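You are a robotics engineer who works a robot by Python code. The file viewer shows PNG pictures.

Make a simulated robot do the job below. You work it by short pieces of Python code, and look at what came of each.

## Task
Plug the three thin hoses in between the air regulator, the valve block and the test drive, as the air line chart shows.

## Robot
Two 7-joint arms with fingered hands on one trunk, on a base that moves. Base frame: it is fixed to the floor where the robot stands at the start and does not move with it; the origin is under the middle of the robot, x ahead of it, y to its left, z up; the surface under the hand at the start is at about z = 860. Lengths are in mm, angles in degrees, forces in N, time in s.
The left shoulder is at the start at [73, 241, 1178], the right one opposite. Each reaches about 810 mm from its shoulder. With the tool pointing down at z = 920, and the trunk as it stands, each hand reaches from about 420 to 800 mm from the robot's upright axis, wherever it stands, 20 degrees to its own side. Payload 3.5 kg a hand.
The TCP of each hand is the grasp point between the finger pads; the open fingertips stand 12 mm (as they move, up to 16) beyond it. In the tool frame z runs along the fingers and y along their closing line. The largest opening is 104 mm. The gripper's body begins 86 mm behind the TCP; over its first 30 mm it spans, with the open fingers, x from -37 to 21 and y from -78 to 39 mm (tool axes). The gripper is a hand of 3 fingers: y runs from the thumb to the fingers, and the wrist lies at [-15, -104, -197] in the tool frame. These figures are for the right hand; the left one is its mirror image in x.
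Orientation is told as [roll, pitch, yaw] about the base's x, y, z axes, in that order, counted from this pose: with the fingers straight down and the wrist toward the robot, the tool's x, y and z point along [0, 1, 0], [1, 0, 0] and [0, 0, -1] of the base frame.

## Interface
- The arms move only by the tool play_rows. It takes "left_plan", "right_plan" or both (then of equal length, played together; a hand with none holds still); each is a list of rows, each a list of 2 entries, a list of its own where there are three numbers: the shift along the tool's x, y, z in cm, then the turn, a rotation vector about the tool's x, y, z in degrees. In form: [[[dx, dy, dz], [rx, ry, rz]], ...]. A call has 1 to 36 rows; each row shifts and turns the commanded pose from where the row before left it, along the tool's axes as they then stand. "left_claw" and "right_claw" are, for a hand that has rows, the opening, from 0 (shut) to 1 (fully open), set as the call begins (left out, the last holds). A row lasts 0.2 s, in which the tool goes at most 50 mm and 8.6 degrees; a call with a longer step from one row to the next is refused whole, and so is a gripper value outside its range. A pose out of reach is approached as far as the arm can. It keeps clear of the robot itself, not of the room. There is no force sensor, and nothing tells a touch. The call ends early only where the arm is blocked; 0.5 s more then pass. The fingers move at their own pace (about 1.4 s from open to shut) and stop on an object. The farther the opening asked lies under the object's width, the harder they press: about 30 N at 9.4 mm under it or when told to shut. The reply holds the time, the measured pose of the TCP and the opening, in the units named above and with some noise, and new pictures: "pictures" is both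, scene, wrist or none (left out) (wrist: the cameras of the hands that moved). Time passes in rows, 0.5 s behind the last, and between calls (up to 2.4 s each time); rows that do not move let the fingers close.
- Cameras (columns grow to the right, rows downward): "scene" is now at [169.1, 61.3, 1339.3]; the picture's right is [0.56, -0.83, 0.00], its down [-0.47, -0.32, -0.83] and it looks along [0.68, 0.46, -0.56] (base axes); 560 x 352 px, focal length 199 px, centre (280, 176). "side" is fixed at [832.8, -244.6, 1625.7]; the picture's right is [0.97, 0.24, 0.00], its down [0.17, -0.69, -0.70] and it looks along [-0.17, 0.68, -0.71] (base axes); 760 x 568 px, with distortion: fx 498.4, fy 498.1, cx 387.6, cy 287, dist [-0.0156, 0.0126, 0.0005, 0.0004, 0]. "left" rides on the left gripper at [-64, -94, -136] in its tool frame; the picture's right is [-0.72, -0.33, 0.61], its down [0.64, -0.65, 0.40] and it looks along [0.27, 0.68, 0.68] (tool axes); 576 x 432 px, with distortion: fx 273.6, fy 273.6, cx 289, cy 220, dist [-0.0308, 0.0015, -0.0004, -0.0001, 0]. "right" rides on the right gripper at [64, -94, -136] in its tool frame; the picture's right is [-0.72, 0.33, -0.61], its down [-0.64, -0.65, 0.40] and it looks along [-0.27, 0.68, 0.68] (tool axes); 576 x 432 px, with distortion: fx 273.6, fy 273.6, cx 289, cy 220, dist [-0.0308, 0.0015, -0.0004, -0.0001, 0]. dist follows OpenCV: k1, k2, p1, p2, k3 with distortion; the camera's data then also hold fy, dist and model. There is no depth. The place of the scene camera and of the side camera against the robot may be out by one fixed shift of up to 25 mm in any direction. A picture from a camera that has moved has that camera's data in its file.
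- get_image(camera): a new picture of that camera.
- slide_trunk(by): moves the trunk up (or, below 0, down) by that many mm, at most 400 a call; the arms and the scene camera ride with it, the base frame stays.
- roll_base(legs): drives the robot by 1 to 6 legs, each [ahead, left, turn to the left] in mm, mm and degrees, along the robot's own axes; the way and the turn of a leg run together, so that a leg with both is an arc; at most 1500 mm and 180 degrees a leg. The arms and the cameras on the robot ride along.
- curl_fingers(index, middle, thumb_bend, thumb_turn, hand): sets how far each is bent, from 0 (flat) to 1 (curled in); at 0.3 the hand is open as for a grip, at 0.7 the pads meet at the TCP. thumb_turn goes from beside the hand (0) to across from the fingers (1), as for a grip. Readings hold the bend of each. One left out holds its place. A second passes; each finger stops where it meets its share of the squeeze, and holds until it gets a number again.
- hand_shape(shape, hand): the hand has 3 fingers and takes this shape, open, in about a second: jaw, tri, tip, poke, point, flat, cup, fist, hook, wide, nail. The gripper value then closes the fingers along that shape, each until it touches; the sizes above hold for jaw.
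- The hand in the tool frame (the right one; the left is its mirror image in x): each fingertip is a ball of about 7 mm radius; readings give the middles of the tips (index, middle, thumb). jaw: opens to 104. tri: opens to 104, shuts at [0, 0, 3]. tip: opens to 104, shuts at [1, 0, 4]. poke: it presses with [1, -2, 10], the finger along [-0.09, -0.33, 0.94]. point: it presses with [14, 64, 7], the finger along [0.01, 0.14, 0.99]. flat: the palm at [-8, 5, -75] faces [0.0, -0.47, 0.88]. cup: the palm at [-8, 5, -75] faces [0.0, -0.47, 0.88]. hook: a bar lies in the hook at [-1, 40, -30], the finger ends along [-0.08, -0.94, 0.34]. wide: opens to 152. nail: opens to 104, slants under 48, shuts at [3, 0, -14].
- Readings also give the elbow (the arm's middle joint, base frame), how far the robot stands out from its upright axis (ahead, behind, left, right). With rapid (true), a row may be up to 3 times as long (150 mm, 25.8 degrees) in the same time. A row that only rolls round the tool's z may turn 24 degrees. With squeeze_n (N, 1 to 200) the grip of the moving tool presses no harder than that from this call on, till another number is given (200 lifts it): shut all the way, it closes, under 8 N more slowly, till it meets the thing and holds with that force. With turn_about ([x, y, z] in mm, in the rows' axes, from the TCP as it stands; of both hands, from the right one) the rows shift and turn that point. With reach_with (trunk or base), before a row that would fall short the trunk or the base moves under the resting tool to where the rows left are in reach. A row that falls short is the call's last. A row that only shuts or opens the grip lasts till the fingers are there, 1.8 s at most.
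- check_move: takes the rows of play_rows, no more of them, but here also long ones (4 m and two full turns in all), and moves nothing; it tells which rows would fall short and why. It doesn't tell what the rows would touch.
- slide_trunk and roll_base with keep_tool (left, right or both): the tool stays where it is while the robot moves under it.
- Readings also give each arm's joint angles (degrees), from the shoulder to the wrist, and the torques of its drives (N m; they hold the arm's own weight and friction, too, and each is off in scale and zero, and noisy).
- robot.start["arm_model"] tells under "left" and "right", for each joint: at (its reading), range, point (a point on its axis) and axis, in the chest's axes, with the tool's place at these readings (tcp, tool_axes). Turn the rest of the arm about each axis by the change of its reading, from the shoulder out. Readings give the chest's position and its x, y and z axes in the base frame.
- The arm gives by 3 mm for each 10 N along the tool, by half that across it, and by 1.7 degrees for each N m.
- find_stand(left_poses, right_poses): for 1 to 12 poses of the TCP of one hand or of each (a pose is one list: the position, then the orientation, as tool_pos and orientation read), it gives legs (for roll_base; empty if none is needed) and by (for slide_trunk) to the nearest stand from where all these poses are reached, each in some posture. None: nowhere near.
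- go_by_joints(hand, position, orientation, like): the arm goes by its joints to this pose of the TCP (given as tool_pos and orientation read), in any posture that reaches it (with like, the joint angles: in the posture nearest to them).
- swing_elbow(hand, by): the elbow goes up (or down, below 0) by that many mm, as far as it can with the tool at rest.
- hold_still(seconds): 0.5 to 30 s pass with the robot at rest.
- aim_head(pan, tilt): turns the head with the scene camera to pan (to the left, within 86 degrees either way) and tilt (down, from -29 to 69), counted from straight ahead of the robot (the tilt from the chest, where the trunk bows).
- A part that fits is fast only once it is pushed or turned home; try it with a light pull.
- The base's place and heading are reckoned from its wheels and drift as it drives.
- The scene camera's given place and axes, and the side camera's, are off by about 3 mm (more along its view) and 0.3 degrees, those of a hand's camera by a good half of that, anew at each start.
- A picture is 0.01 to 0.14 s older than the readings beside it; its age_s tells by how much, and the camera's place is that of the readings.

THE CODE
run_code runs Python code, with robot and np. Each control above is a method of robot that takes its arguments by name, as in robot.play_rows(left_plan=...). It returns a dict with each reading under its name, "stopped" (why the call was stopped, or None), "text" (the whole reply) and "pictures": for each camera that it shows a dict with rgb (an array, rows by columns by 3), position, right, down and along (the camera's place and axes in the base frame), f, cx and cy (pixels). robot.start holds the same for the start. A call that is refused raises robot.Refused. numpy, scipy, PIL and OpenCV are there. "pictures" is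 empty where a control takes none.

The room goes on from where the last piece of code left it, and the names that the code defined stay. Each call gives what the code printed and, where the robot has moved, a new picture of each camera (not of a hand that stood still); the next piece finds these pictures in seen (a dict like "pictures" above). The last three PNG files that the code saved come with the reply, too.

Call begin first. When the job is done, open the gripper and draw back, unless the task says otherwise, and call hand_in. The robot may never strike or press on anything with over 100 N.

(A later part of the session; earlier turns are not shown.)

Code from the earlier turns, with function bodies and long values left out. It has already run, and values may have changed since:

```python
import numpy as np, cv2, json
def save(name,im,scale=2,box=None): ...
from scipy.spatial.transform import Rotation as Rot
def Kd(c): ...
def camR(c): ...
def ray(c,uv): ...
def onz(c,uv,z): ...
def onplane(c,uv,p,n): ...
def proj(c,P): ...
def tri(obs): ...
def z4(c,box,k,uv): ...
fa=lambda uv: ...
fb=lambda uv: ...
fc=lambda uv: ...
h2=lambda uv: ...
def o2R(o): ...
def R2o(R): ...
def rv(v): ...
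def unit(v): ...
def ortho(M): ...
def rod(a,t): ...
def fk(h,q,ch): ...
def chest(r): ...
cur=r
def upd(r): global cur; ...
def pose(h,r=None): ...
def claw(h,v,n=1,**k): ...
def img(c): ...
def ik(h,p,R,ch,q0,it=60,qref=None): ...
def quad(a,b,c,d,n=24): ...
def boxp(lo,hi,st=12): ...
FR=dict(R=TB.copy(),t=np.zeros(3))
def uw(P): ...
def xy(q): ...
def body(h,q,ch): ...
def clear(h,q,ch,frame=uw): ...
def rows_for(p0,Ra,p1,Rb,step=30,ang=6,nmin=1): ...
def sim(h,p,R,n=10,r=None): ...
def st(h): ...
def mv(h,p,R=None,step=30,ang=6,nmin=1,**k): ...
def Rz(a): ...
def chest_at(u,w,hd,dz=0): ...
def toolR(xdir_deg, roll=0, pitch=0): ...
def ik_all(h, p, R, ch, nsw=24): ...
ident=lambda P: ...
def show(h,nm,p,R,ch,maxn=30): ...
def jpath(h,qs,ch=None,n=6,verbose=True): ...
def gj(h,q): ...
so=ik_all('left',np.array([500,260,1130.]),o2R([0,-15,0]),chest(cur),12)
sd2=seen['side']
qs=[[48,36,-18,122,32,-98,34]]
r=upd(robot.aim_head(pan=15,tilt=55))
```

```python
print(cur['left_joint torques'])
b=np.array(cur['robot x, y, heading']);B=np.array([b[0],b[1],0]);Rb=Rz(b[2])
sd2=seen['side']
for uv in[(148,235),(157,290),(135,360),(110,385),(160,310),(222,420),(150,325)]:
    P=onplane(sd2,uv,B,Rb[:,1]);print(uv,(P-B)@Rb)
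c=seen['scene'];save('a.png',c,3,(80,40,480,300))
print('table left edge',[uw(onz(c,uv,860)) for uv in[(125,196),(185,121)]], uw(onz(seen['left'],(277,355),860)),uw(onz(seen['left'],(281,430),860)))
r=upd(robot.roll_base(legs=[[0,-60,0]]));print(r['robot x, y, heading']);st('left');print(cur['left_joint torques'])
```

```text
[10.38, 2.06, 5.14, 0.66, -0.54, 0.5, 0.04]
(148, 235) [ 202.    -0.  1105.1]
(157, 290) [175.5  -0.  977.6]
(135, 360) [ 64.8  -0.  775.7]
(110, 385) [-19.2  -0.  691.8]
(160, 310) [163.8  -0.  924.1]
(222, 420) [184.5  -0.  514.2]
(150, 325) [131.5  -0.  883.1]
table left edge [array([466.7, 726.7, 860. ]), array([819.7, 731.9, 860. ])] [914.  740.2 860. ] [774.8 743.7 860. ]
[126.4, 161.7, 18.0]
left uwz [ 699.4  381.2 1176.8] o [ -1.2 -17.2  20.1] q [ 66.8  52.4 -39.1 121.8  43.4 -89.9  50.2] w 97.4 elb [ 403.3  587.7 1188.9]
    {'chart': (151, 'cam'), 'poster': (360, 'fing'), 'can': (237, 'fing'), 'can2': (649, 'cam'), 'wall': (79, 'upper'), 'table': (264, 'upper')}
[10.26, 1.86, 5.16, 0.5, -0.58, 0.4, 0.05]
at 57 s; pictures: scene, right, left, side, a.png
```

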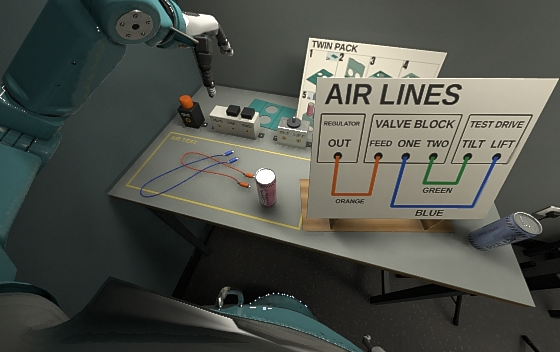

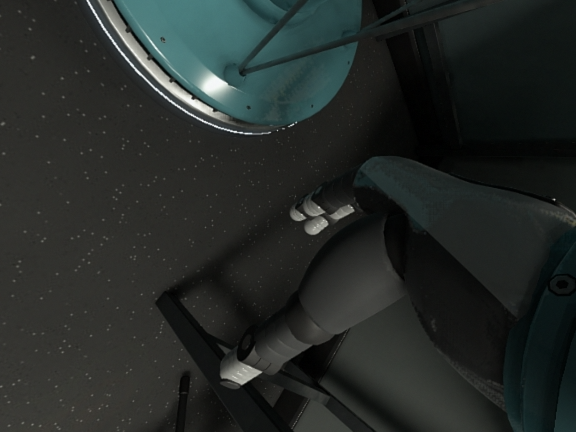

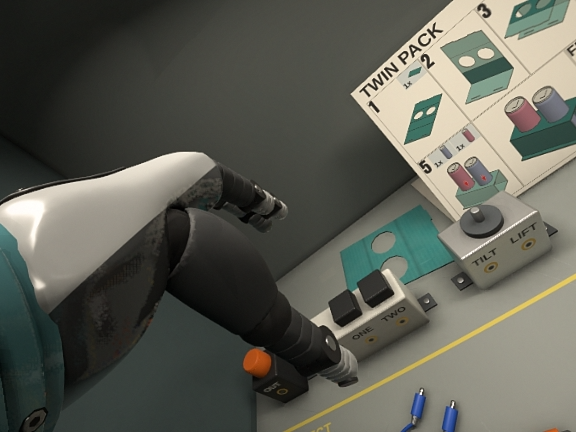

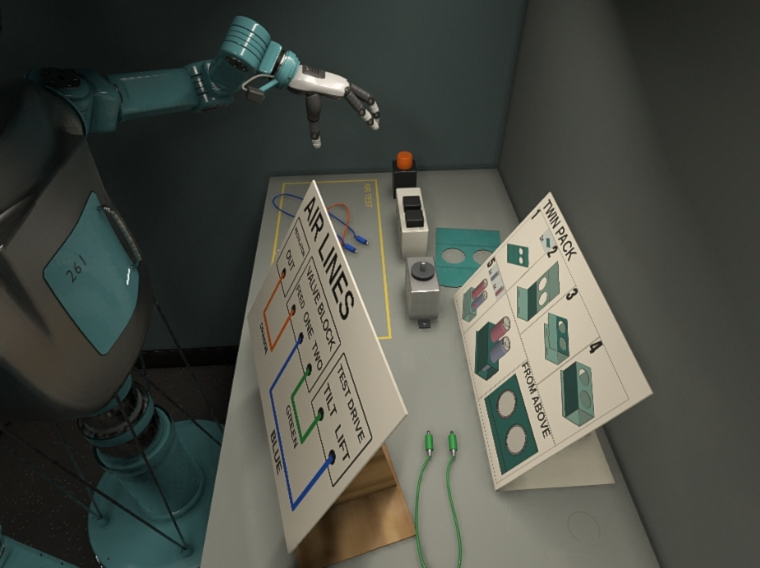

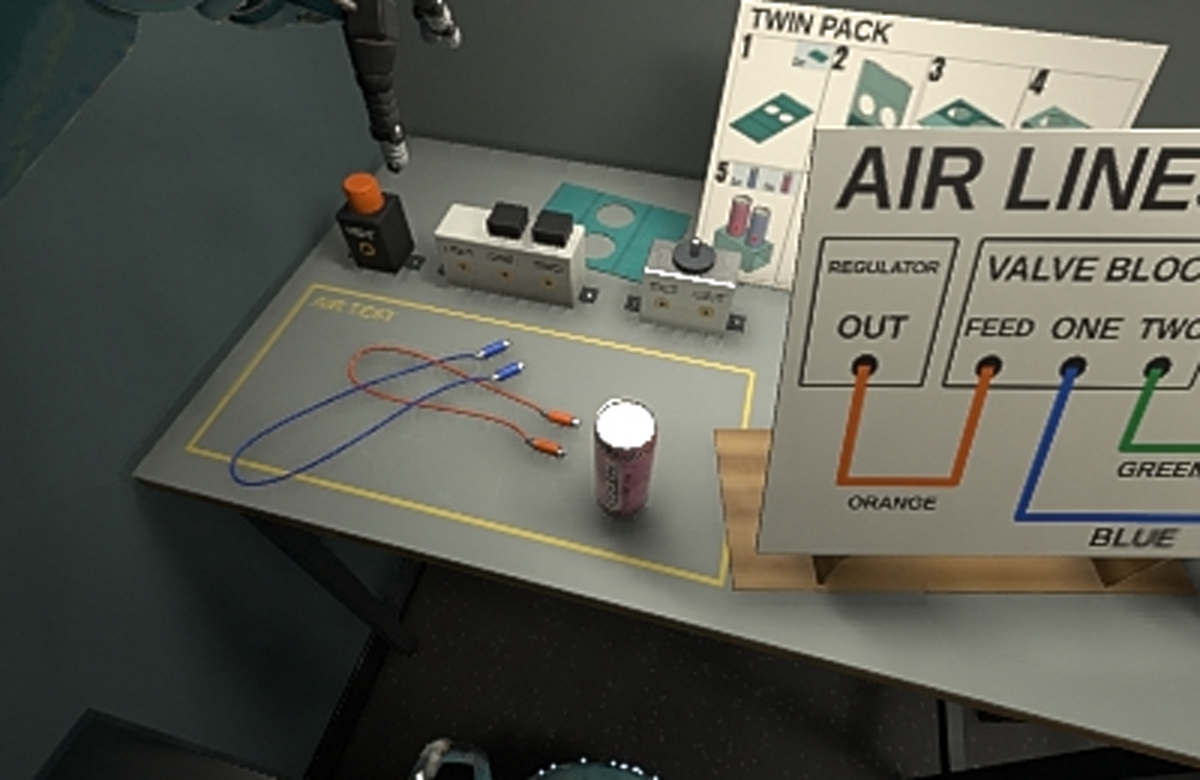

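```python
WALL=733
def base_now():
    b=np.array(cur['robot x, y, heading']);return np.array([b[0],b[1],0]),b[2]
def frame_ang(): return np.degrees(np.arctan2(FR['R'][1,0],FR['R'][0,0]))
def base_check(u,w,hd,n=6):
    B,h0=base_now();B1=xy([u,w,0]);B1[2]=0;h1=hd+frame_ang();ch=chest(cur);worst={}
    for t in np.linspace(0,1,n+1):
        Q=Rz((h1-h0)*t);c2=(B+(B1-B)*t+Q@(ch[0]-B),Q@ch[1])
        for h in('left','right'):
            for k,v in clear(h,cur[h+'_joint angles'],c2).items():
                if h=='right' and k=='table': continue
                if k not in worst or v[0]<worst[k][0]: worst[k]=v+(h,)
    d=Rz(-h0)@(B1-B)
    return d[:2],h1-h0,worst
def base_go(u,w,hd,minc=40):
    d,dh,worst=base_check(u,w,hd);print(d,dh,worst)
    if min(v[0] for v in worst.values())<minc: print('NOT GOING');return
    legs=[]
    if np.linalg.norm(d)>3: legs.append([float(d[0]),float(d[1]),0])
    if abs(dh)>0.7: legs.append([0,0,float(dh)])
    r=upd(robot.roll_base(legs=legs));B,h0=base_now();print('base',uw(B)[:2],h0-frame_ang());st('left')
print(base_check(240,130,0));print(base_check(240,130,-10))
p,R=pose('left')
print(sim('left',xy([680,450,1150]),R))
mv('left',xy([680,450,1150]),R);st('left')
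```

```text
(array([70.5, 14. ]), np.float64(-0.3000000000000007), {'chart': (142, 'cam', 'left'), 'poster': (308, 'fing', 'left'), 'can': (237, 'fing', 'left'), 'can2': (248, 'fore', 'right'), 'wall': (71, 'upper', 'left'), 'table': (264, 'upper', 'left')})
(array([70.5, 14. ]), np.float64(-10.3), {'chart': (81, 'cam', 'left'), 'poster': (244, 'fing', 'left'), 'can': (237, 'fing', 'left'), 'can2': (306, 'fore', 'right'), 'wall': (84, 'upper', 'left'), 'table': (264, 'upper', 'left')})
(array([ 54.9,  68.3, -32.8, 123.8,  49.4, -75.2,  47.3]), np.float64(0.0), {'chart': (156, 'cam'), 'poster': (363, 'fing'), 'can': (238, 'fing'), 'can2': (655, 'cam'), 'wall': (38, 'upper'), 'table': (289, 'fore')})
left err [-0.9  0.5 -0.6] [-0.1 -0.  -0. ]
left uwz [ 679.3  450.7 1149.4] o [ -1.3 -17.2  20.1] q [ 54.2  68.4 -32.1 123.8  49.5 -75.3  47. ] w 97.4 elb [ 327.4  633.2 1193.6]
    {'chart': (212, 'cam'), 'poster': (395, 'fing'), 'can': (247, 'fing'), 'can2': (703, 'cam'), 'wall': (37, 'upper'), 'table': (325, 'hand')}
at 60 s; pictures: scene, left, side
```

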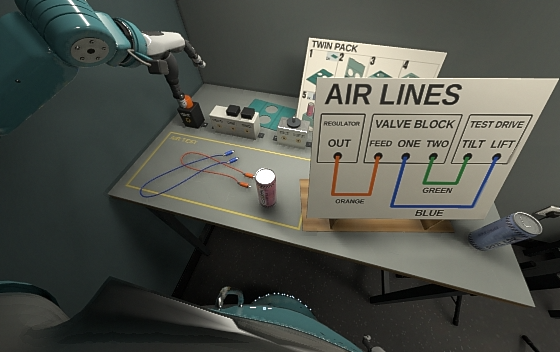

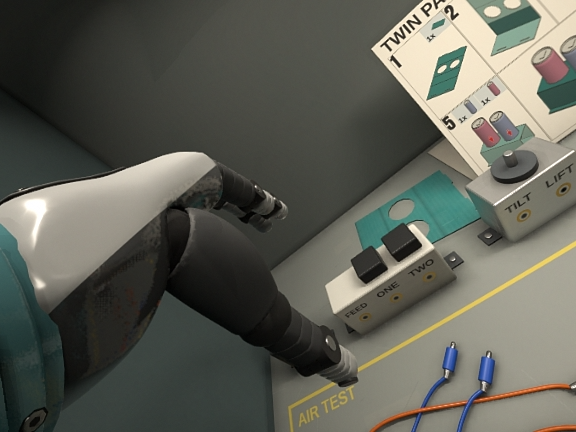

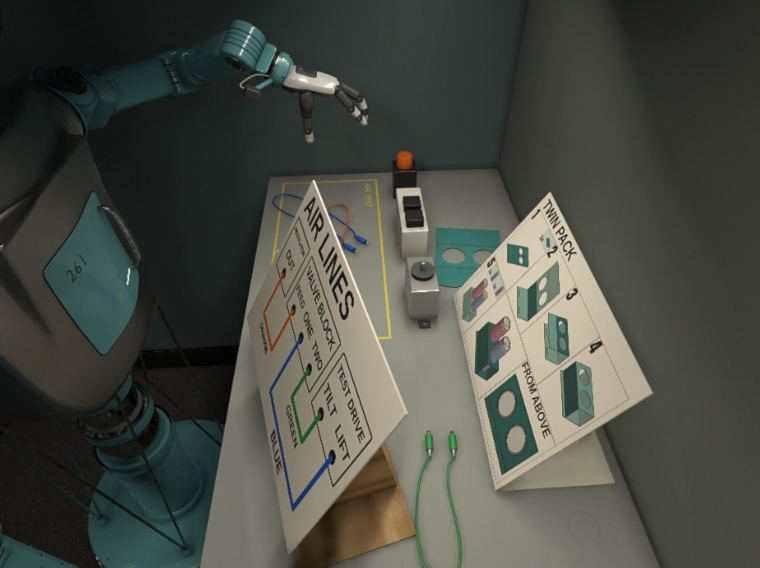

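```python
def body(h,q,ch):
    P,R,pts,axs=fk(h,q,ch);sx=1 if h=='right' else -1
    L=[];
    def seg(a,b,r0,r1,nm,n=7):
        for t in np.linspace(0,1,n): L.append((a+(b-a)*t,r0+(r1-r0)*t,nm))
    seg(pts[1],pts[3],62,70,'upper');seg(pts[3],pts[5],66,58,'fore')
    seg(pts[5],P+R@np.array([0,-25,-90.]),58,42,'hand',5)
    seg(pts[6],P+R@np.array([64*sx,-94,-136.]),35,35,'cam',3)
    seg(P+R@np.array([0,0,-70.]),P+R@np.array([0,0,-10.]),45,20,'fing',3)
    return L
class Unsafe(Exception): pass
def mv(h,p,R=None,step=30,ang=6,nmin=1,minc=25,quiet=False,**k):
    p0,Ra=pose(h);R=Ra if R is None else R;p=np.array(p,float)
    big=np.linalg.norm(p-p0)>15 or Rot.from_matrix(Ra.T@R).magnitude()>0.05
    q,e,worst=sim(h,p,R,12 if big else 1)
    now=clear(h,cur[h+'_joint angles'],chest(cur))
    bad={k_:v for k_,v in worst.items() if v[0]<min(minc,now[k_][0]-3)}
    if e>3 or bad: raise Unsafe(f'ik {e} {bad} q={q.round(0)}')
    rows=rows_for(p0,Ra,p,R,step,ang,nmin)
    for i in range(0,len(rows),36):
        r=upd(robot.play_rows(**{h+'_plan':rows[i:i+36]},**k))
        if r['stopped']: raise Unsafe(r['stopped'])
    p1,R1=pose(h)
    if not quiet:
        c=clear(h,cur[h+'_joint angles'],chest(cur));kk=min(c,key=lambda k:c[k][0])
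        print(h,uw(p1),'err',p1-p,np.degrees(Rot.from_matrix(R1@R.T).as_rotvec()),'q',np.array(r[h+'_joint angles']).round(0),'dqsim',np.abs(np.array(r[h+'_joint angles'])-q).max().round(0),kk,c[kk])
    return r
def mt(q,R=None,**k): return mv('left',xy(q),None if R is None else FR['R']@R,**k)
r=upd(robot.roll_base(legs=[[0,0,-10.3]]));st('left')
base_go(240,120,-10)
r=upd(robot.aim_head(pan=35,tilt=48))
```

```text
left uwz [ 732.   351.3 1150. ] o [ -1.2 -17.    9.6] q [ 54.3  68.5 -32.1 123.9  49.5 -75.4  47.1] w 97.4 elb [ 420.1  595.6 1194.8]
    {'chart': (127, 'cam'), 'poster': (310, 'fing'), 'can': (223, 'fing'), 'can2': (633, 'cam'), 'wall': (68, 'upper'), 'table': (267, 'upper')}
[72.9 20.3] 0.6999999999999993 {'chart': (124, 'cam', 'left'), 'poster': (257, 'fing', 'left'), 'can': (223, 'fing', 'left'), 'can2': (292, 'fore', 'right'), 'wall': (59, 'upper', 'left'), 'table': (267, 'upper', 'left')}
base [241.5 126.4] -10.399999999999999
left uwz [ 805.6  358.1 1149.6] o [ -1.2 -17.    9.7] q [ 54.2  68.5 -32.1 123.9  49.5 -75.3  47.1] w 97.4 elb [ 495.6  600.4 1194.5]
    {'chart': (124, 'cam'), 'poster': (253, 'fing'), 'can': (255, 'cam'), 'can2': (642, 'cam'), 'wall': (61, 'upper'), 'table': (266, 'upper')}
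at 66 s; pictures: scene, right, left, side
```

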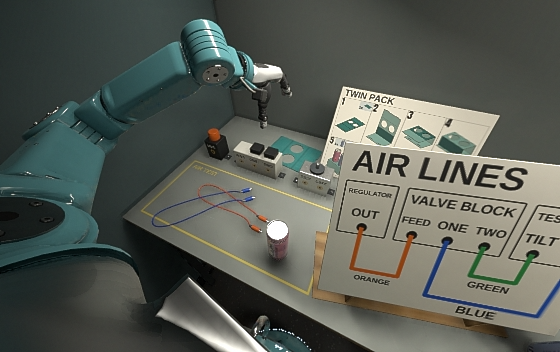

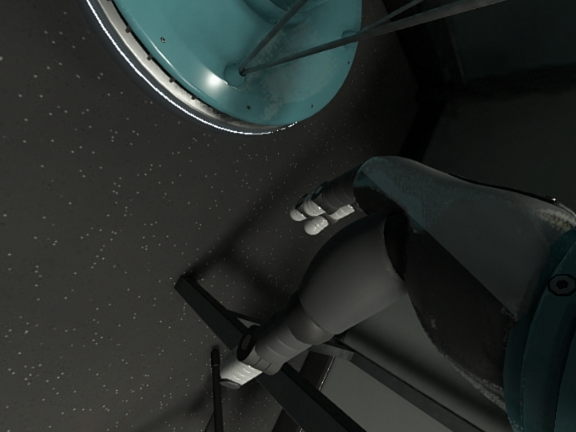

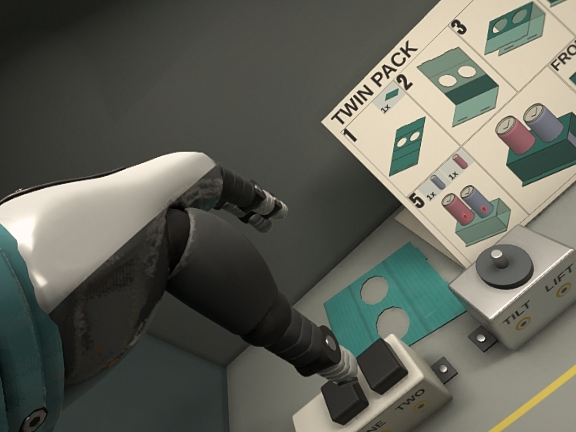

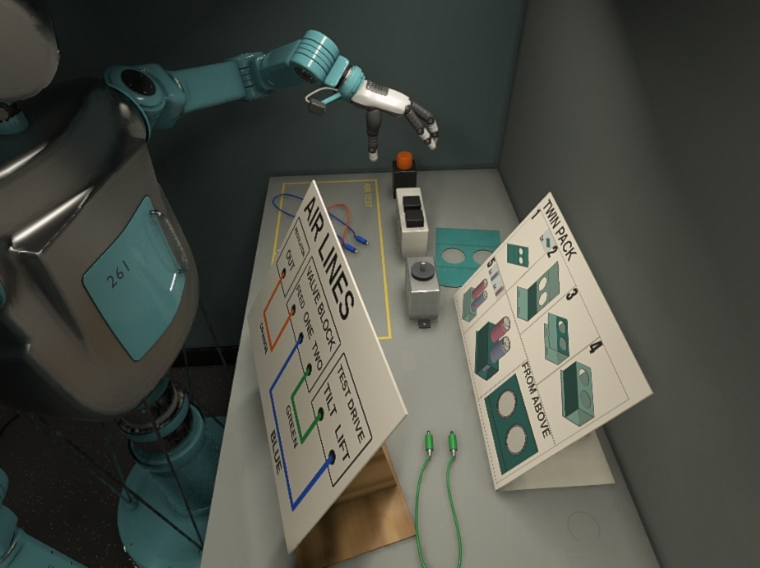

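```python
claw('left',0.3)
mt([740,440,1010],toolR(90))
for i in range(4):
    rr=robot.get_image(camera='left');c=rr['pictures']['left'];print(list(rr.keys()) if i==0 else '',np.array2string(c['position'],precision=2),np.array2string(c['along'],precision=4),c['age_s'])
for i in range(4):
    r=upd(robot.hold_still(seconds=0.5));print(r['left_tool_pos'],r['left_orientation'],r['left_fingertips'],r['left_gripper_width'],r['left_joint torques'])
save('a.png',c,2)
```

```text
Traceback (most recent call last):
  File "code18", line 3, in <module>
    mt([740,440,1010],toolR(90))
    ~~^^^^^^^^^^^^^^^^^^^^^^^^^^
  File "code17", line 29, in mt
    def mt(q,R=None,**k): return mv('left',xy(q),None if R is None else FR['R']@R,**k)
                                 ~~^^^^^^^^^^^^^^^^^^^^^^^^^^^^^^^^^^^^^^^^^^^^^^^^^^^
  File "code17", line 19, in mv
    if e>3 or bad: raise Unsafe(f'ik {e} {bad} q={q.round(0)}')
                   ^^^^^^^^^^^^^^^^^^^^^^^^^^^^^^^^^^^^^^^^^^^^
Unsafe: ik 0.0 {'wall': (24, 'upper')} q=[ 34.  86. -38. 125.  52. -61.  57.]
at 70 s; pictures: scene, left, side
```

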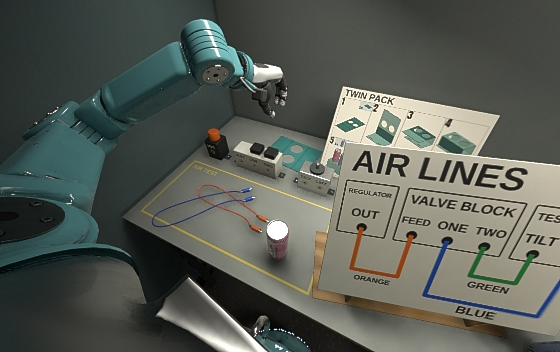

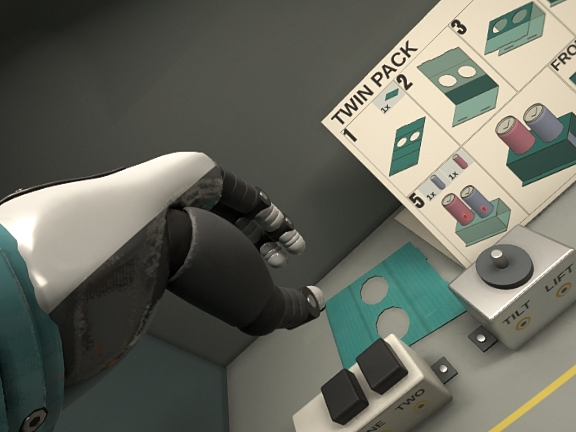

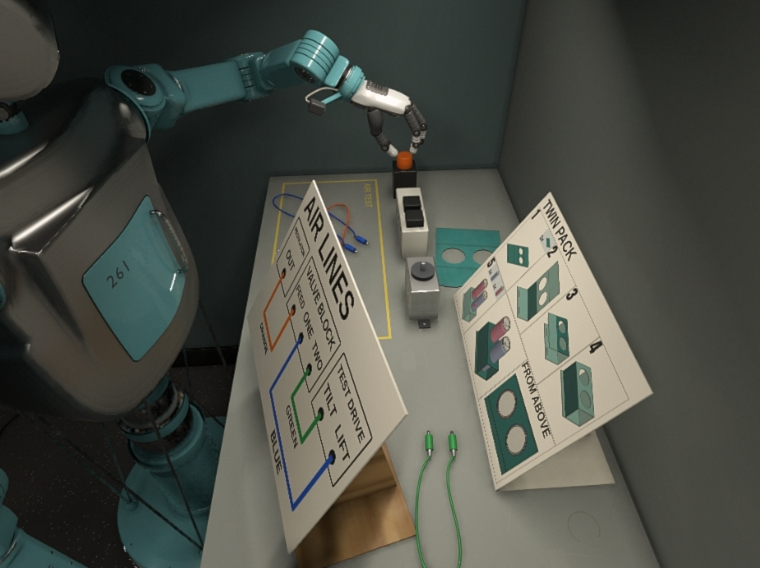

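```python
r=upd(robot.swing_elbow(hand='left',by=-80));st('left')
mt([750,420,1010],toolR(90))
for i in range(4):
    rr=robot.get_image(camera='left');c=rr['pictures']['left'];print(list(rr.keys()) if i==0 else '',np.array2string(c['position'],precision=2),np.array2string(c['along'],precision=4),c['age_s'])
for i in range(4):
    r=upd(robot.hold_still(seconds=0.5));print(r['left_tool_pos'],r['left_orientation'],r['left_fingertips'],r['left_gripper_width'],r['left_joint torques'])
save('a.png',c,2)
```

```text
left uwz [ 805.3  357.9 1149.3] o [ -1.2 -17.    9.7] q [ 41.   49.9  -8.  123.9  41.9 -90.5  32.2] w 31.9 elb [ 515.6  549.3 1114.5]
    {'chart': (125, 'cam'), 'poster': (253, 'fing'), 'can': (224, 'upper'), 'can2': (643, 'cam'), 'wall': (112, 'upper'), 'table': (186, 'upper')}
left [ 748.9  419.9 1009.1] err [-1.  -0.4 -0.9] [ 0.  -0.1 -0.1] q [ 15.  55.  -0. 124.  41. -87.  36.] dqsim 1.0 wall (80, 'upper')
['stopped', 'text', 'taken', 'pictures'] [ 516.5  537.9 1144.7] [ 0.5711  0.4638 -0.6773] 0.033
 [ 516.5  537.9 1144.7] [ 0.5711  0.4638 -0.6773] 0.033
 [ 516.5  537.9 1144.7] [ 0.5711  0.4638 -0.6773] 0.033
 [ 516.5  537.9 1144.7] [ 0.5711  0.4638 -0.6773] 0.033
[585.6, 627.8, 1009.0] [0.1, 0.0, 17.6] [[-6.1, 22.3, 3.9], [11.6, 22.5, 3.9], [0.0, -22.8, 3.0]] 31.9 [7.03, 7.48, 4.5, 2.32, -0.3, 0.42, 0.03]
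[585.6, 627.9, 1009.0] [0.1, -0.1, 17.6] [[-6.1, 22.3, 3.9], [11.6, 22.5, 3.9], [0.0, -22.8, 3.0]] 31.9 [6.87, 6.76, 4.84, 2.28, -0.29, 0.45, 0.02]
[585.6, 627.9, 1009.1] [0.1, -0.1, 17.6] [[-6.1, 22.3, 3.9], [11.6, 22.5, 3.9], [0.0, -22.8, 3.0]] 31.9 [6.53, 6.99, 4.83, 2.41, -0.29, 0.45, 0.02]
[585.6, 627.8, 1009.0] [0.1, -0.1, 17.6] [[-6.1, 22.3, 3.9], [11.6, 22.5, 3.9], [0.0, -22.8, 3.0]] 31.9 [6.49, 7.02, 4.65, 2.26, -0.29, 0.46, 0.07]
at 75 s; pictures: scene, left, side, a.png
```

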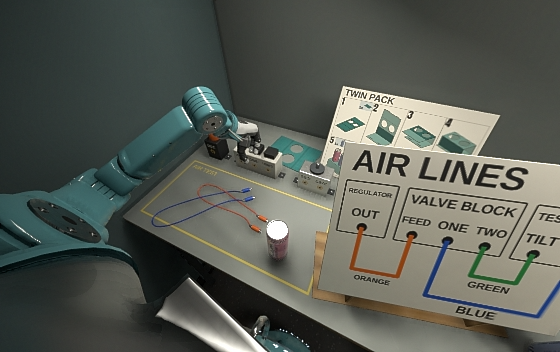

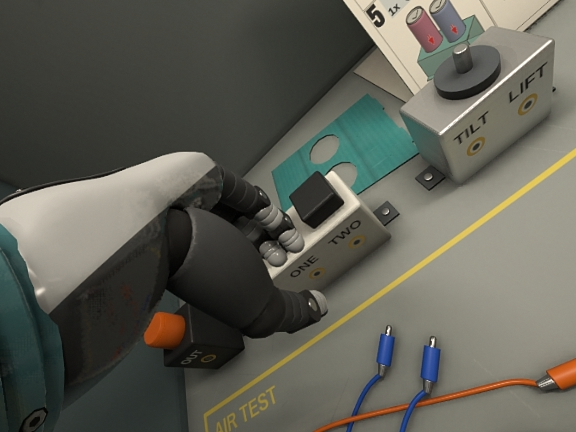

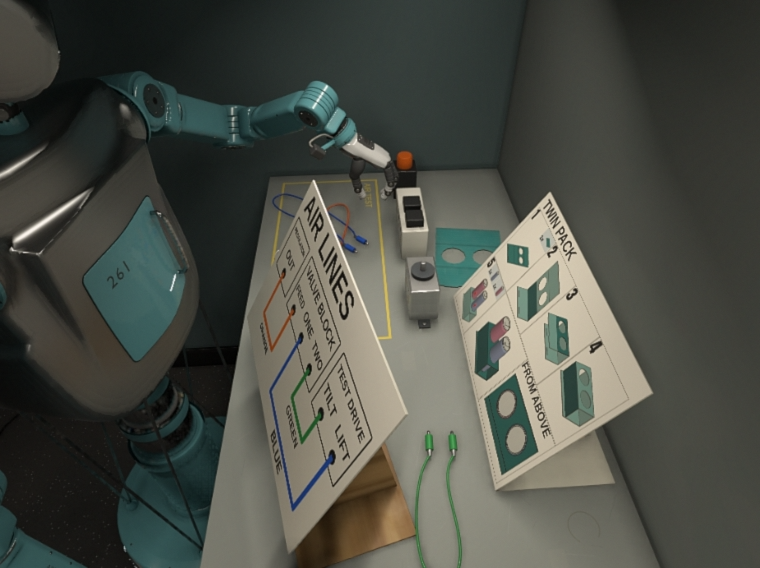

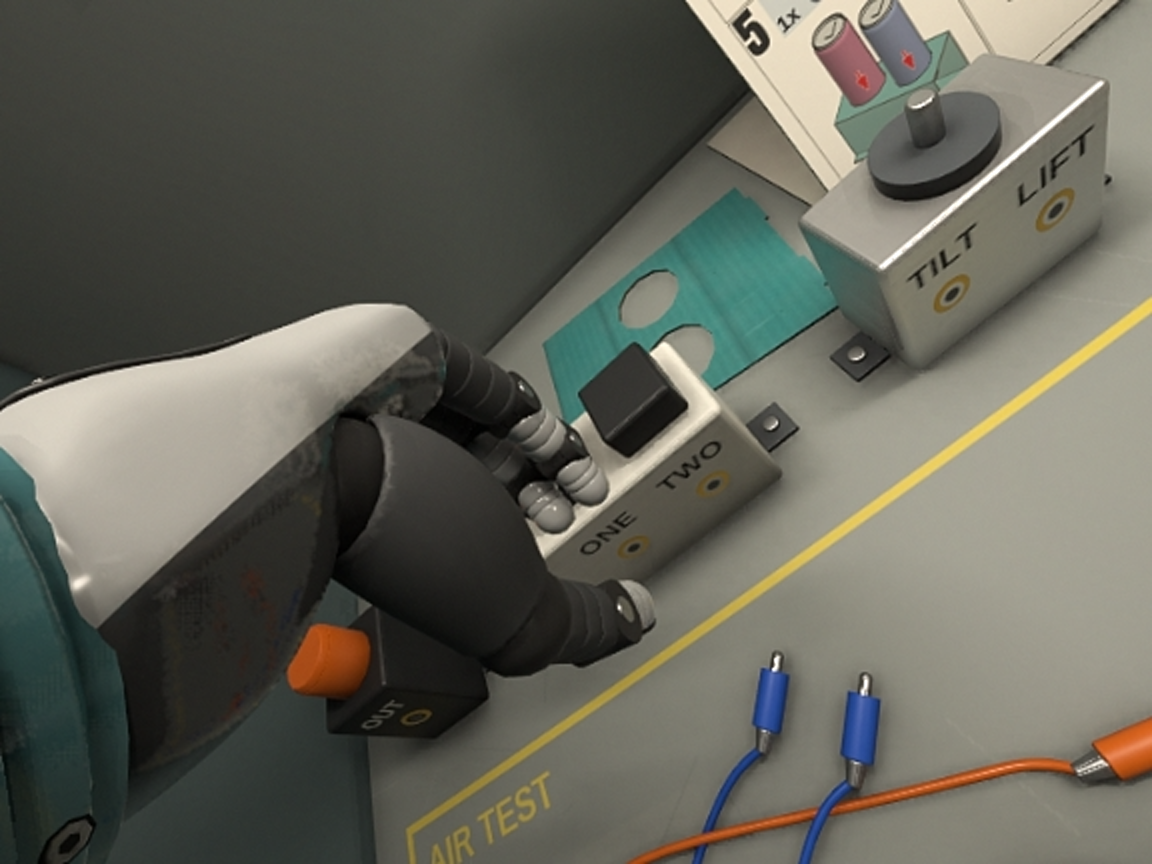

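```python
VW=[]
def shot(tag=''):
    c=dict(img('left'));p,R=pose('left');c.update(tp=p,tR=R,tag=tag,tips=np.array(cur['left_fingertips']),q=np.array(cur['left_joint angles']));VW.append(c);return c
def sheet(name,cs,cols=2,scale=1.5):
    ims=[c['rgb'] if isinstance(c,dict) else c for c in cs]
    while len(ims)%cols: ims.append(np.zeros_like(ims[0]))
    save(name,np.vstack([np.hstack(ims[i:i+cols]) for i in range(0,len(ims),cols)]),scale)
shot('s0')
def tryv(q,R,tag):
    try:
        mt(q,R);upd(robot.hold_still(seconds=0.5));return shot(tag)
    except Unsafe as e: print(tag,'skip',e)
tryv([760,400,940],toolR(90),'s1')
tryv([760,480,940],toolR(110),'s2')
tryv([760,570,940],toolR(130),'s3')
tryv([720,540,960],toolR(160),'s4')
sheet('a.png',VW[1:5])
```

```text
left [760.7 400.6 941.5] err [0.5 0.8 1.5] [ 0.1  0.  -0.1] q [ 13.  48.  -8. 118.  31. -79.  36.] dqsim 1.0 wall (102, 'upper')
left [757.8 482.2 939.1] err [-2.8  1.5 -0.9] [-0.1  0.1  0.2] q [  6.  50.   1. 115.  26. -83.  47.] dqsim 0.0 wall (91, 'upper')
left [762.6 569.5 940.7] err [2.6 0.3 0.7] [-0.5 -0.3  0.1] q [  6.  50.   9. 106.  22. -86.  54.] dqsim 1.0 wall (87, 'upper')
left [721.8 538.8 958.1] err [ 2.1 -0.6 -1.9] [ 0.4 -0.1  0.4] q [  14.   44.    1.  114.    8. -115.   80.] dqsim 4.0 wall (116, 'upper')
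at 82 s; pictures: scene, left, side, a.png
```

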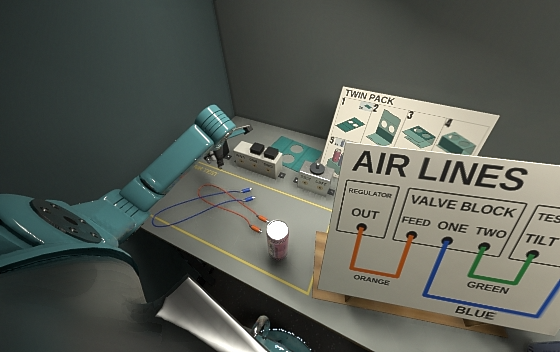

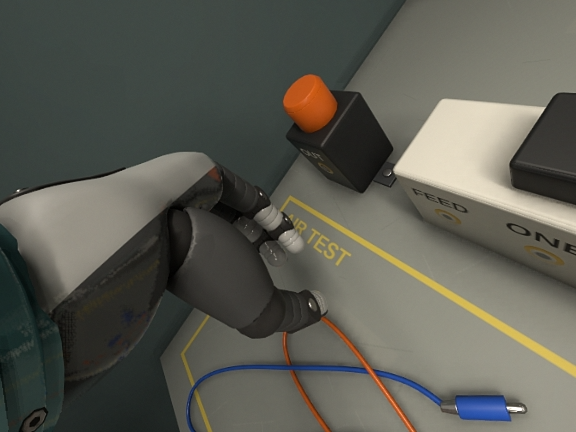

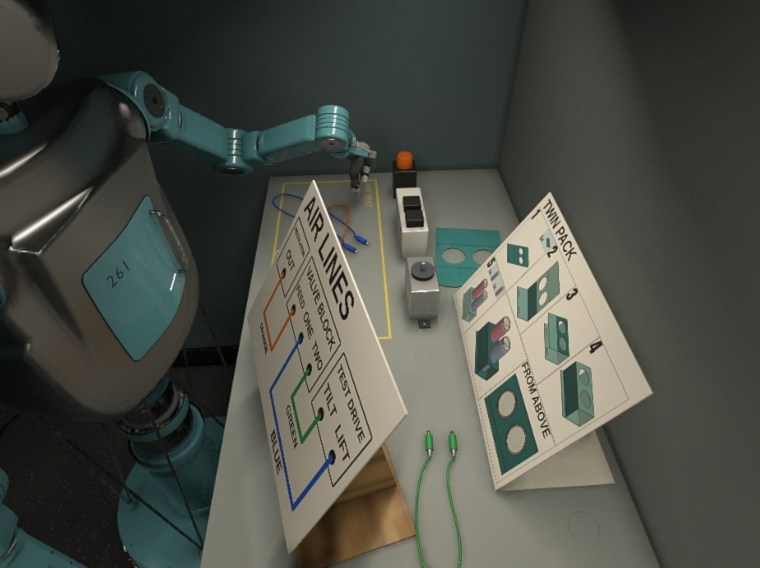

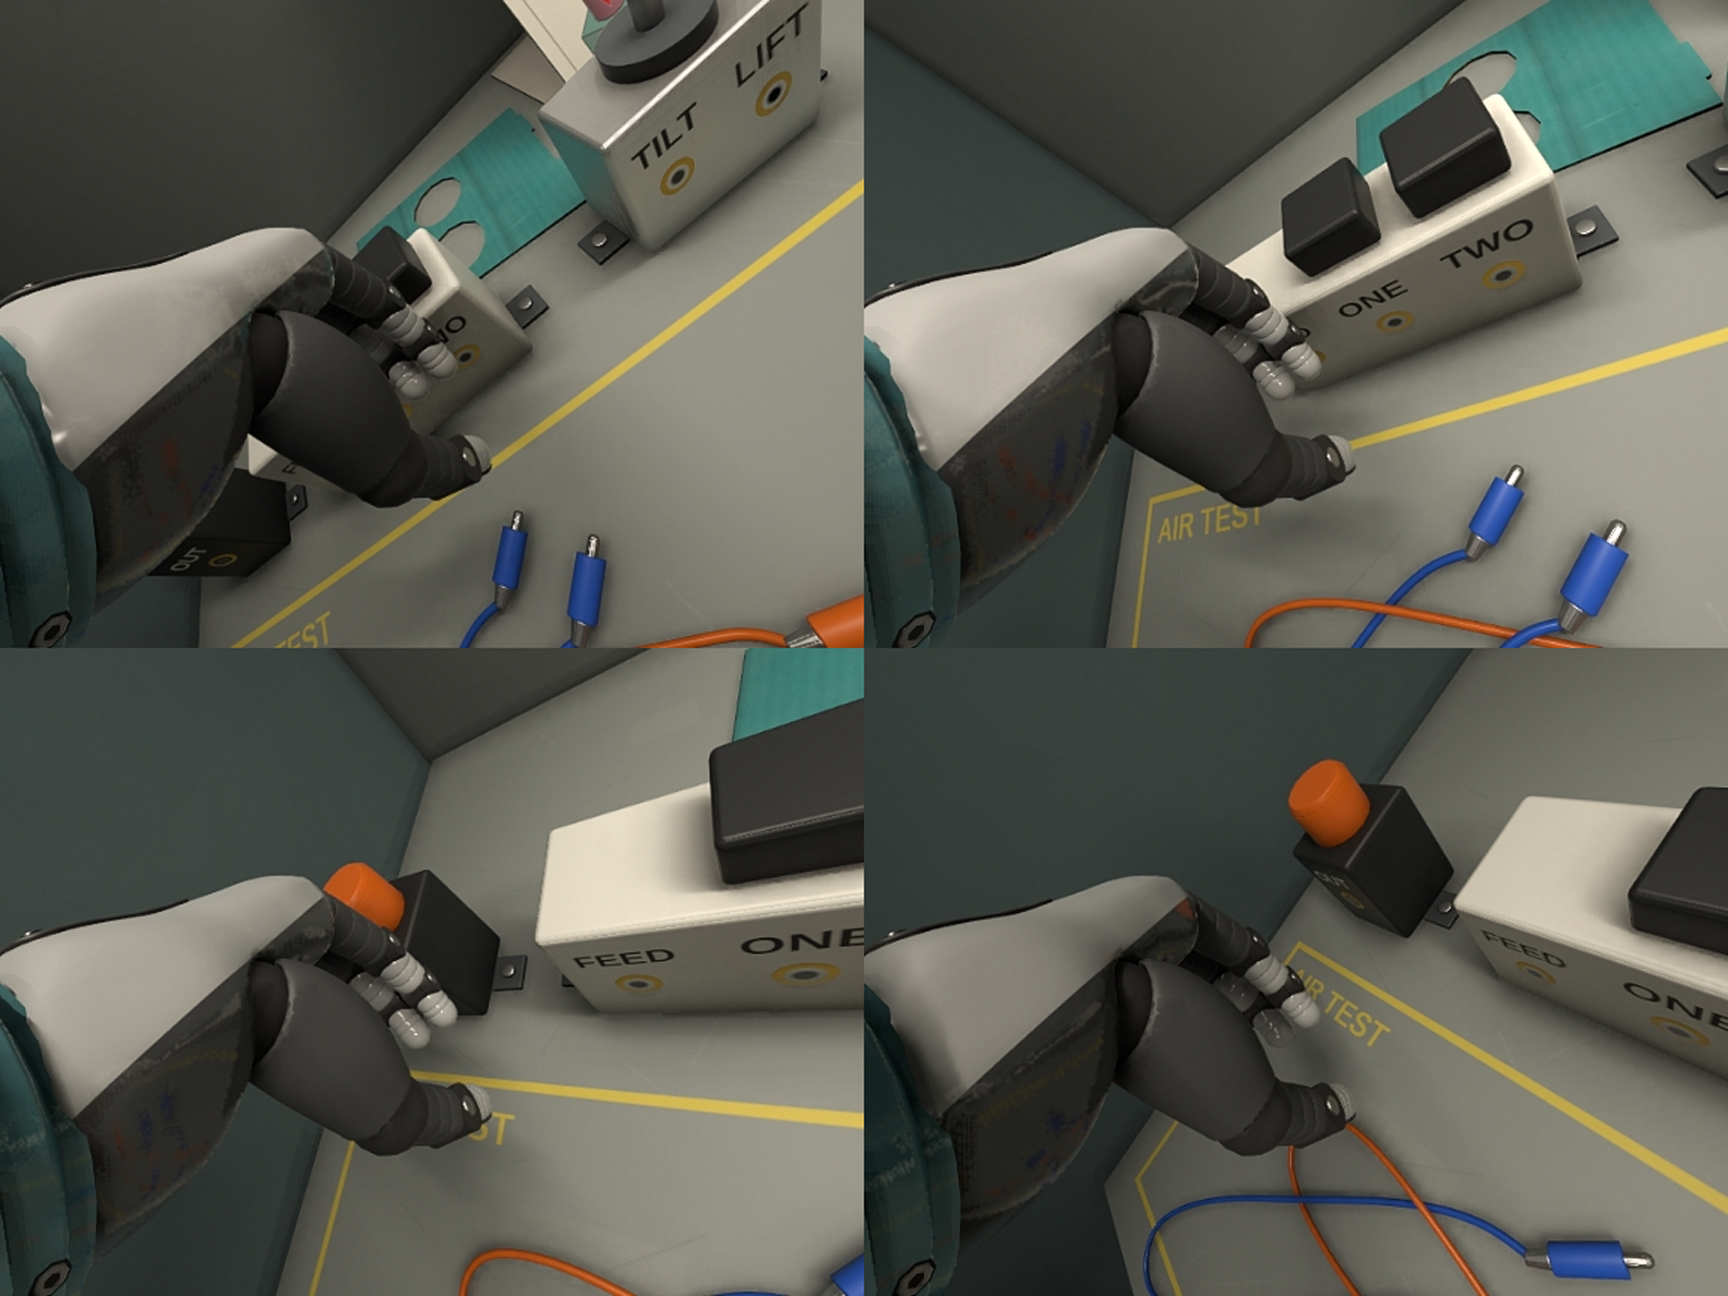

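```python
def sh(i,uv,k=1.5,cols=2): return ((uv[0]+.5)/k-.5-576*(i%cols),(uv[1]+.5)/k-.5-432*(i//cols))
V=VW
obs=dict(
 LIFT=[(V[0],h2((1055,209))),(V[1],sh(0,(773,93)))],
 TILT=[(V[0],h2((952,293))),(V[1],sh(0,(677,177)))],
 TWO=[(V[0],h2((714,484))),(V[1],sh(0,(464,357))),(V[2],sh(1,(1503,275)))],
 ONE=[(V[0],h2((634,547))),(V[2],sh(1,(1395,322))),(V[3],sh(2,(807,974))),(V[4],sh(3,(1679,1031)))],
 FEED=[(V[3],sh(2,(639,984))),(V[4],sh(3,(1535,973)))],
 OUT=[(V[0],h2((415,717))),(V[1],sh(0,(222,560))),(V[4],sh(3,(1351,900)))],
 yc=[(V[0],h2((410,829))),(V[2],sh(1,(1152,501))),(V[4],sh(3,(1299,945)))],
 b1tip=[(V[0],h2((778,652))),(V[1],sh(0,(519,511))),(V[2],sh(1,(1519,466))),(V[4],sh(3,(1654,1262)))],
 b2tip=[(V[0],h2((867,674))),(V[1],sh(0,(594,535))),(V[2],sh(1,(1621,521)))],
)
PT={}
for k,o in obs.items():
    P,e=tri(o);PT[k]=uw(P);print(k,uw(P),e)
def rect(c,O,ex,ey,sx,sy,res=0.25):
    # picture of plane patch centred at O (table frame), axes ex (right), ey (down)
    xs=np.arange(-sx,sx+1e-6,res);ys=np.arange(-sy,sy+1e-6,res);X,Y=np.meshgrid(xs,ys)
    P=xy(np.array(O,float)+X.reshape(-1,1)*np.array(ex,float)+Y.reshape(-1,1)*np.array(ey,float))
    uv=fproj(c,P).reshape(len(ys),len(xs),2).astype(np.float32)
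    return cv2.remap(c['rgb'],uv[...,0],uv[...,1],cv2.INTER_CUBIC)
def fproj(c,P):
    K,d=Kd(c);q=(np.atleast_2d(P)-c['position'])@camR(c);z=np.maximum(q[:,2],1e-3);x=q[:,0]/z;y=q[:,1]/z;r2=np.minimum(x*x+y*y,6)
    k=1+d[0]*r2+d[1]*r2**2+d[4]*r2**3
    xd=x*k+2*d[2]*x*y+d[3]*(r2+2*x*x);yd=y*k+d[2]*(r2+2*y*y)+2*d[3]*x*y
    return np.stack([K[0,0]*xd+K[0,2],K[1,1]*yd+K[1,2]],1)
def grid(im,res,step=5,col=(255,0,0)):
    im=im.copy();H_,W_=im.shape[:2];cx,cy=(W_-1)/2,(H_-1)/2
    for i in range(-60,61):
        for j in range(-60,61):
            x,y=int(round(cx+i*step/res)),int(round(cy+j*step/res))
            if 0<=x<W_ and 0<=y<H_: cv2.circle(im,(x,y),2 if i==j==0 else 1,col,-1)
    return im
ims=[grid(rect(V[i],PT[k],(0,-1,0),(0,0,-1),15,15,0.1),0.1) for k,i in[('LIFT',1),('TILT',1),('TWO',2),('ONE',2),('ONE',3),('FEED',3)]]
sheet('a.png',ims,3,1.3)
ims=[grid(rect(V[i],(712,435,866),(0,-1,0),(-1,0,0),50,40,0.125),0.125,10) for i in(0,1,2,4)]
sheet('b.png',ims,2,1)
```

```text
LIFT [811.2 205.2 902.2] [0.4 0.4]
TILT [811.7 256.5 900.7] [0.5 0.5]
TWO [810.7 395.5 901.9] [0.1 0.5 0.7]
ONE [808.8 450.2 904.4] [0.7 0.8 1.1 2.1]
FEED [803.4 500.4 918.2] [0. 0.]
OUT [808.5 632.1 905.7] [1.4 2.3 1.9]
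yc [765.7 692.4 870.8] [1.  1.  0.3]
b1tip [735.8 421.6 869.1] [0.3 1.8 0.2 1.8]
b2tip [709.2 393.3 868.3] [0.6 1.1 0.5]
at 82 s; pictures: a.png, b.png
```

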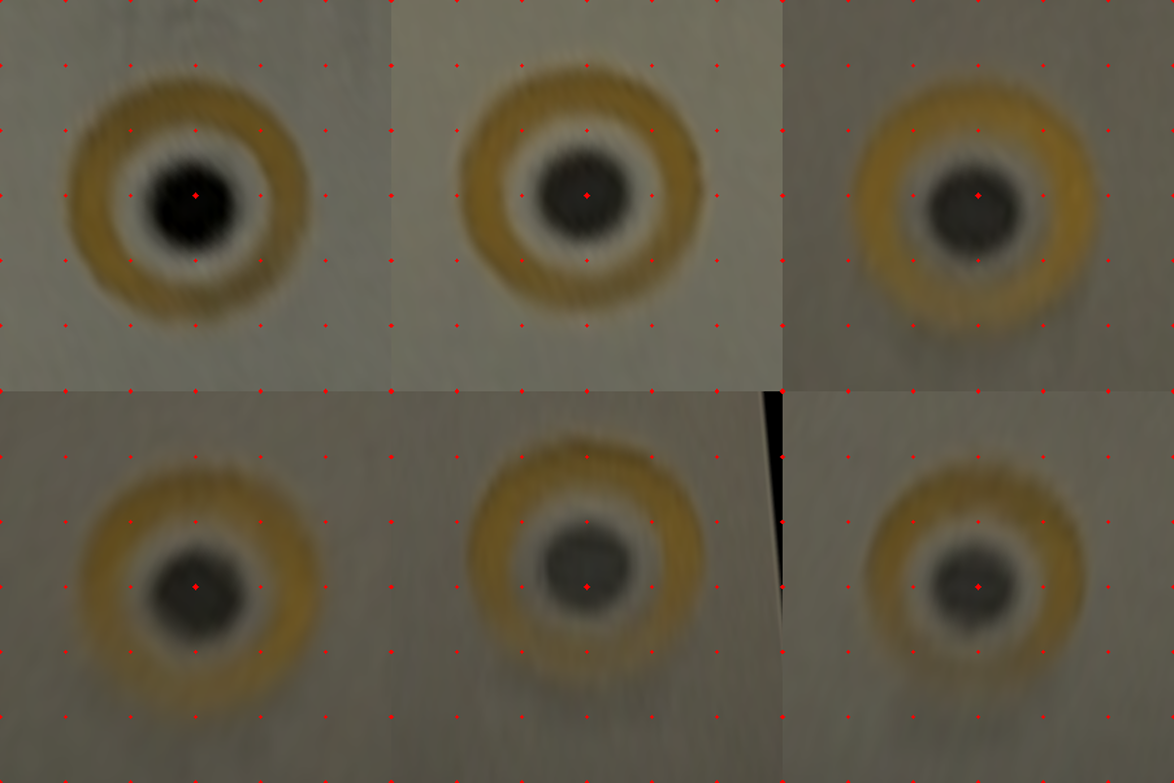

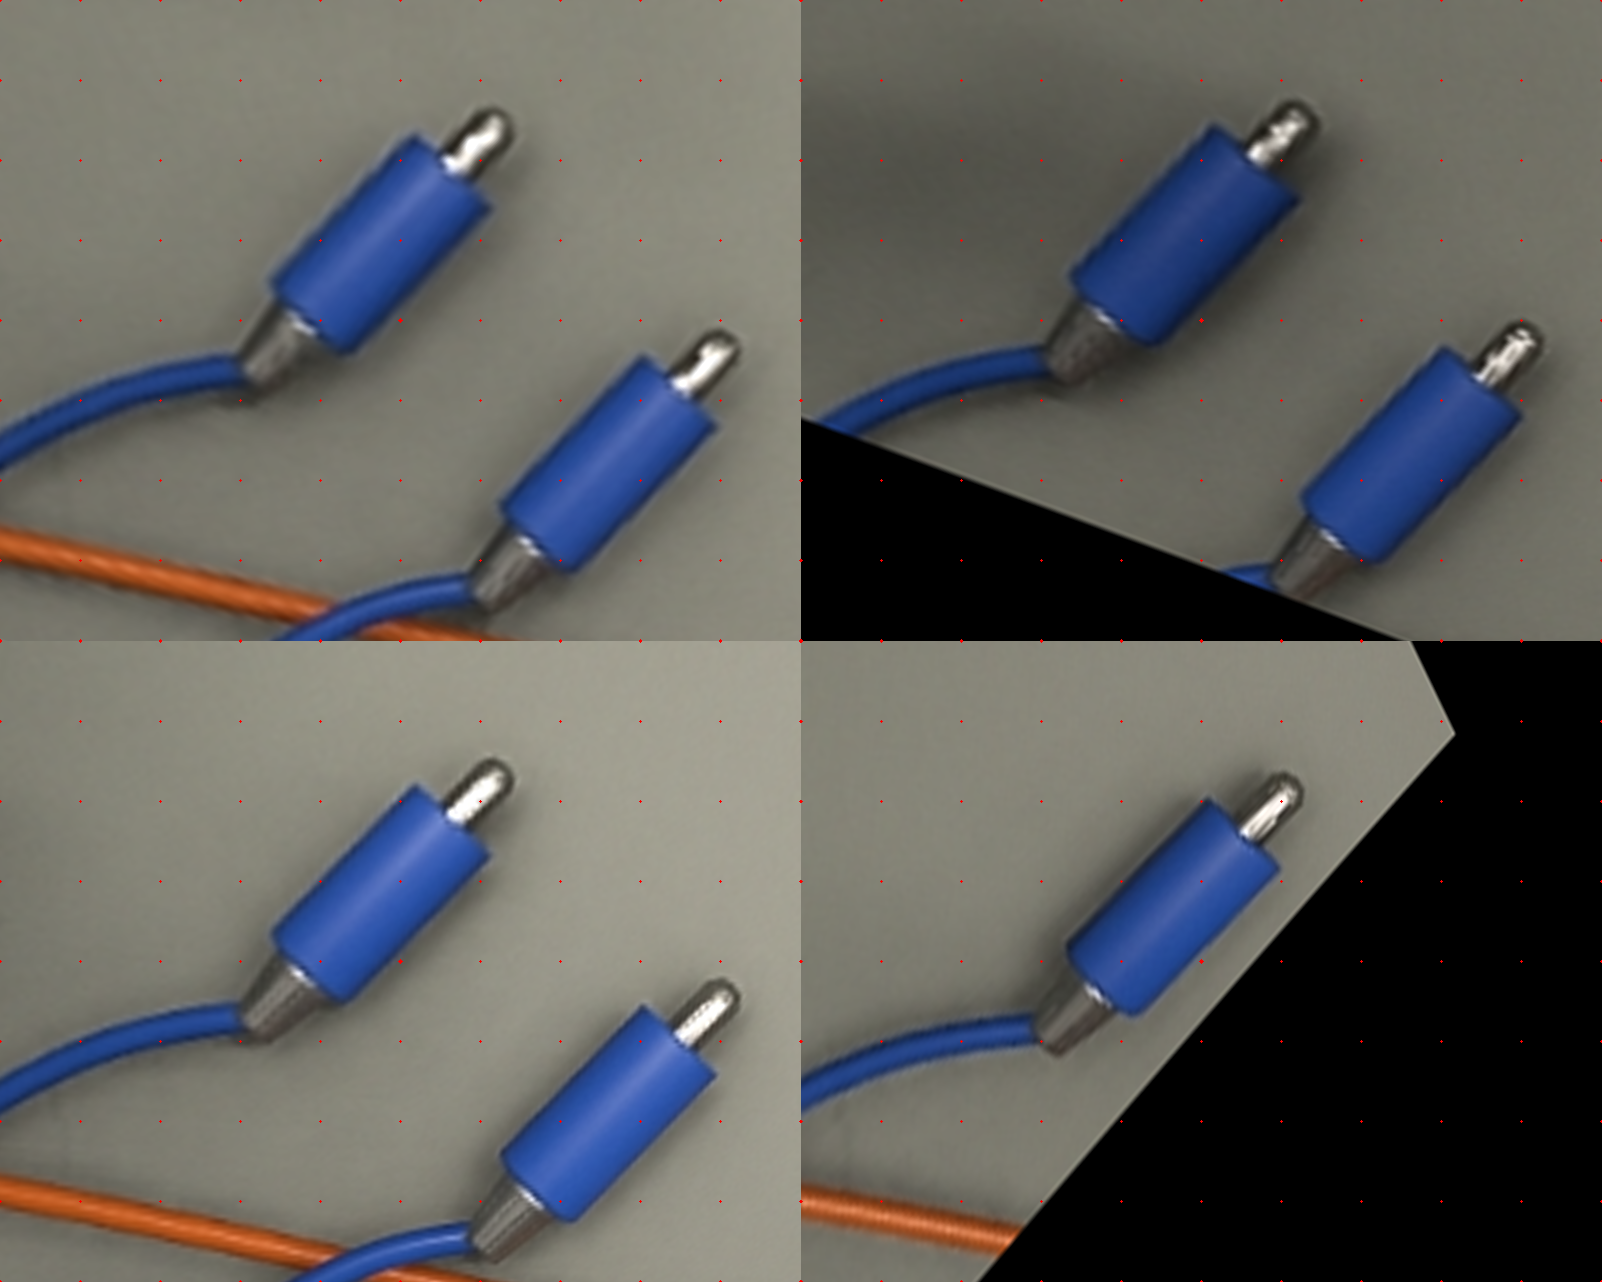

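```python
tryv([710,540,1000],toolR(120),'s5')
tryv([690,480,1020],toolR(90,15),'s6')
tryv([650,450,980],toolR(60,20),'s7')
tryv([690,400,990],toolR(30,15),'s8')
tryv([740,330,1010],toolR(60,0),'s9')
tryv([780,330,1010],toolR(110,10),'s10')
sheet('a.png',VW[5:],3,1.15)
```

```text
left [ 709.5  540.  1000.7] err [-0.5 -0.2  0.7] [ 0.1  0.  -0.2] q [ -6.  53.  23. 125.  32. -94.  49.] dqsim 1.0 wall (66, 'upper')
left [ 688.5  480.8 1020.5] err [-1.7  0.3  0.5] [-0.2 -0.3  0.1] q [  4.  62.  16. 121.  60. -97.  30.] dqsim 1.0 wall (51, 'upper')
left [650.2 448.1 979.7] err [ 0.8 -1.7 -0.3] [0.  0.1 0.1] q [  0.  62.  11. 123.  67. -92.   6.] dqsim 1.0 wall (50, 'upper')
left [689.7 400.1 991.8] err [-0.3  0.1  1.8] [ 0.  -0.1 -0.1] q [ 22.  59.  -7. 115.  75. -92. -21.] dqsim 0.0 wall (73, 'upper')
left [ 740.4  329.6 1009. ] err [ 0.5 -0.3 -1. ] [0.1 0.5 0. ] q [ 24.  48. -10. 122.  52. -86.  13.] dqsim 1.0 wall (110, 'upper')
left [ 780.4  330.8 1009.3] err [ 0.2  0.9 -0.7] [ 0.2 -0.4  0.2] q [  41.   34.  -21.  111.   25. -113.   53.] dqsim 1.0 chart (92, 'cam')
at 96 s; pictures: scene, left, side, a.png
```

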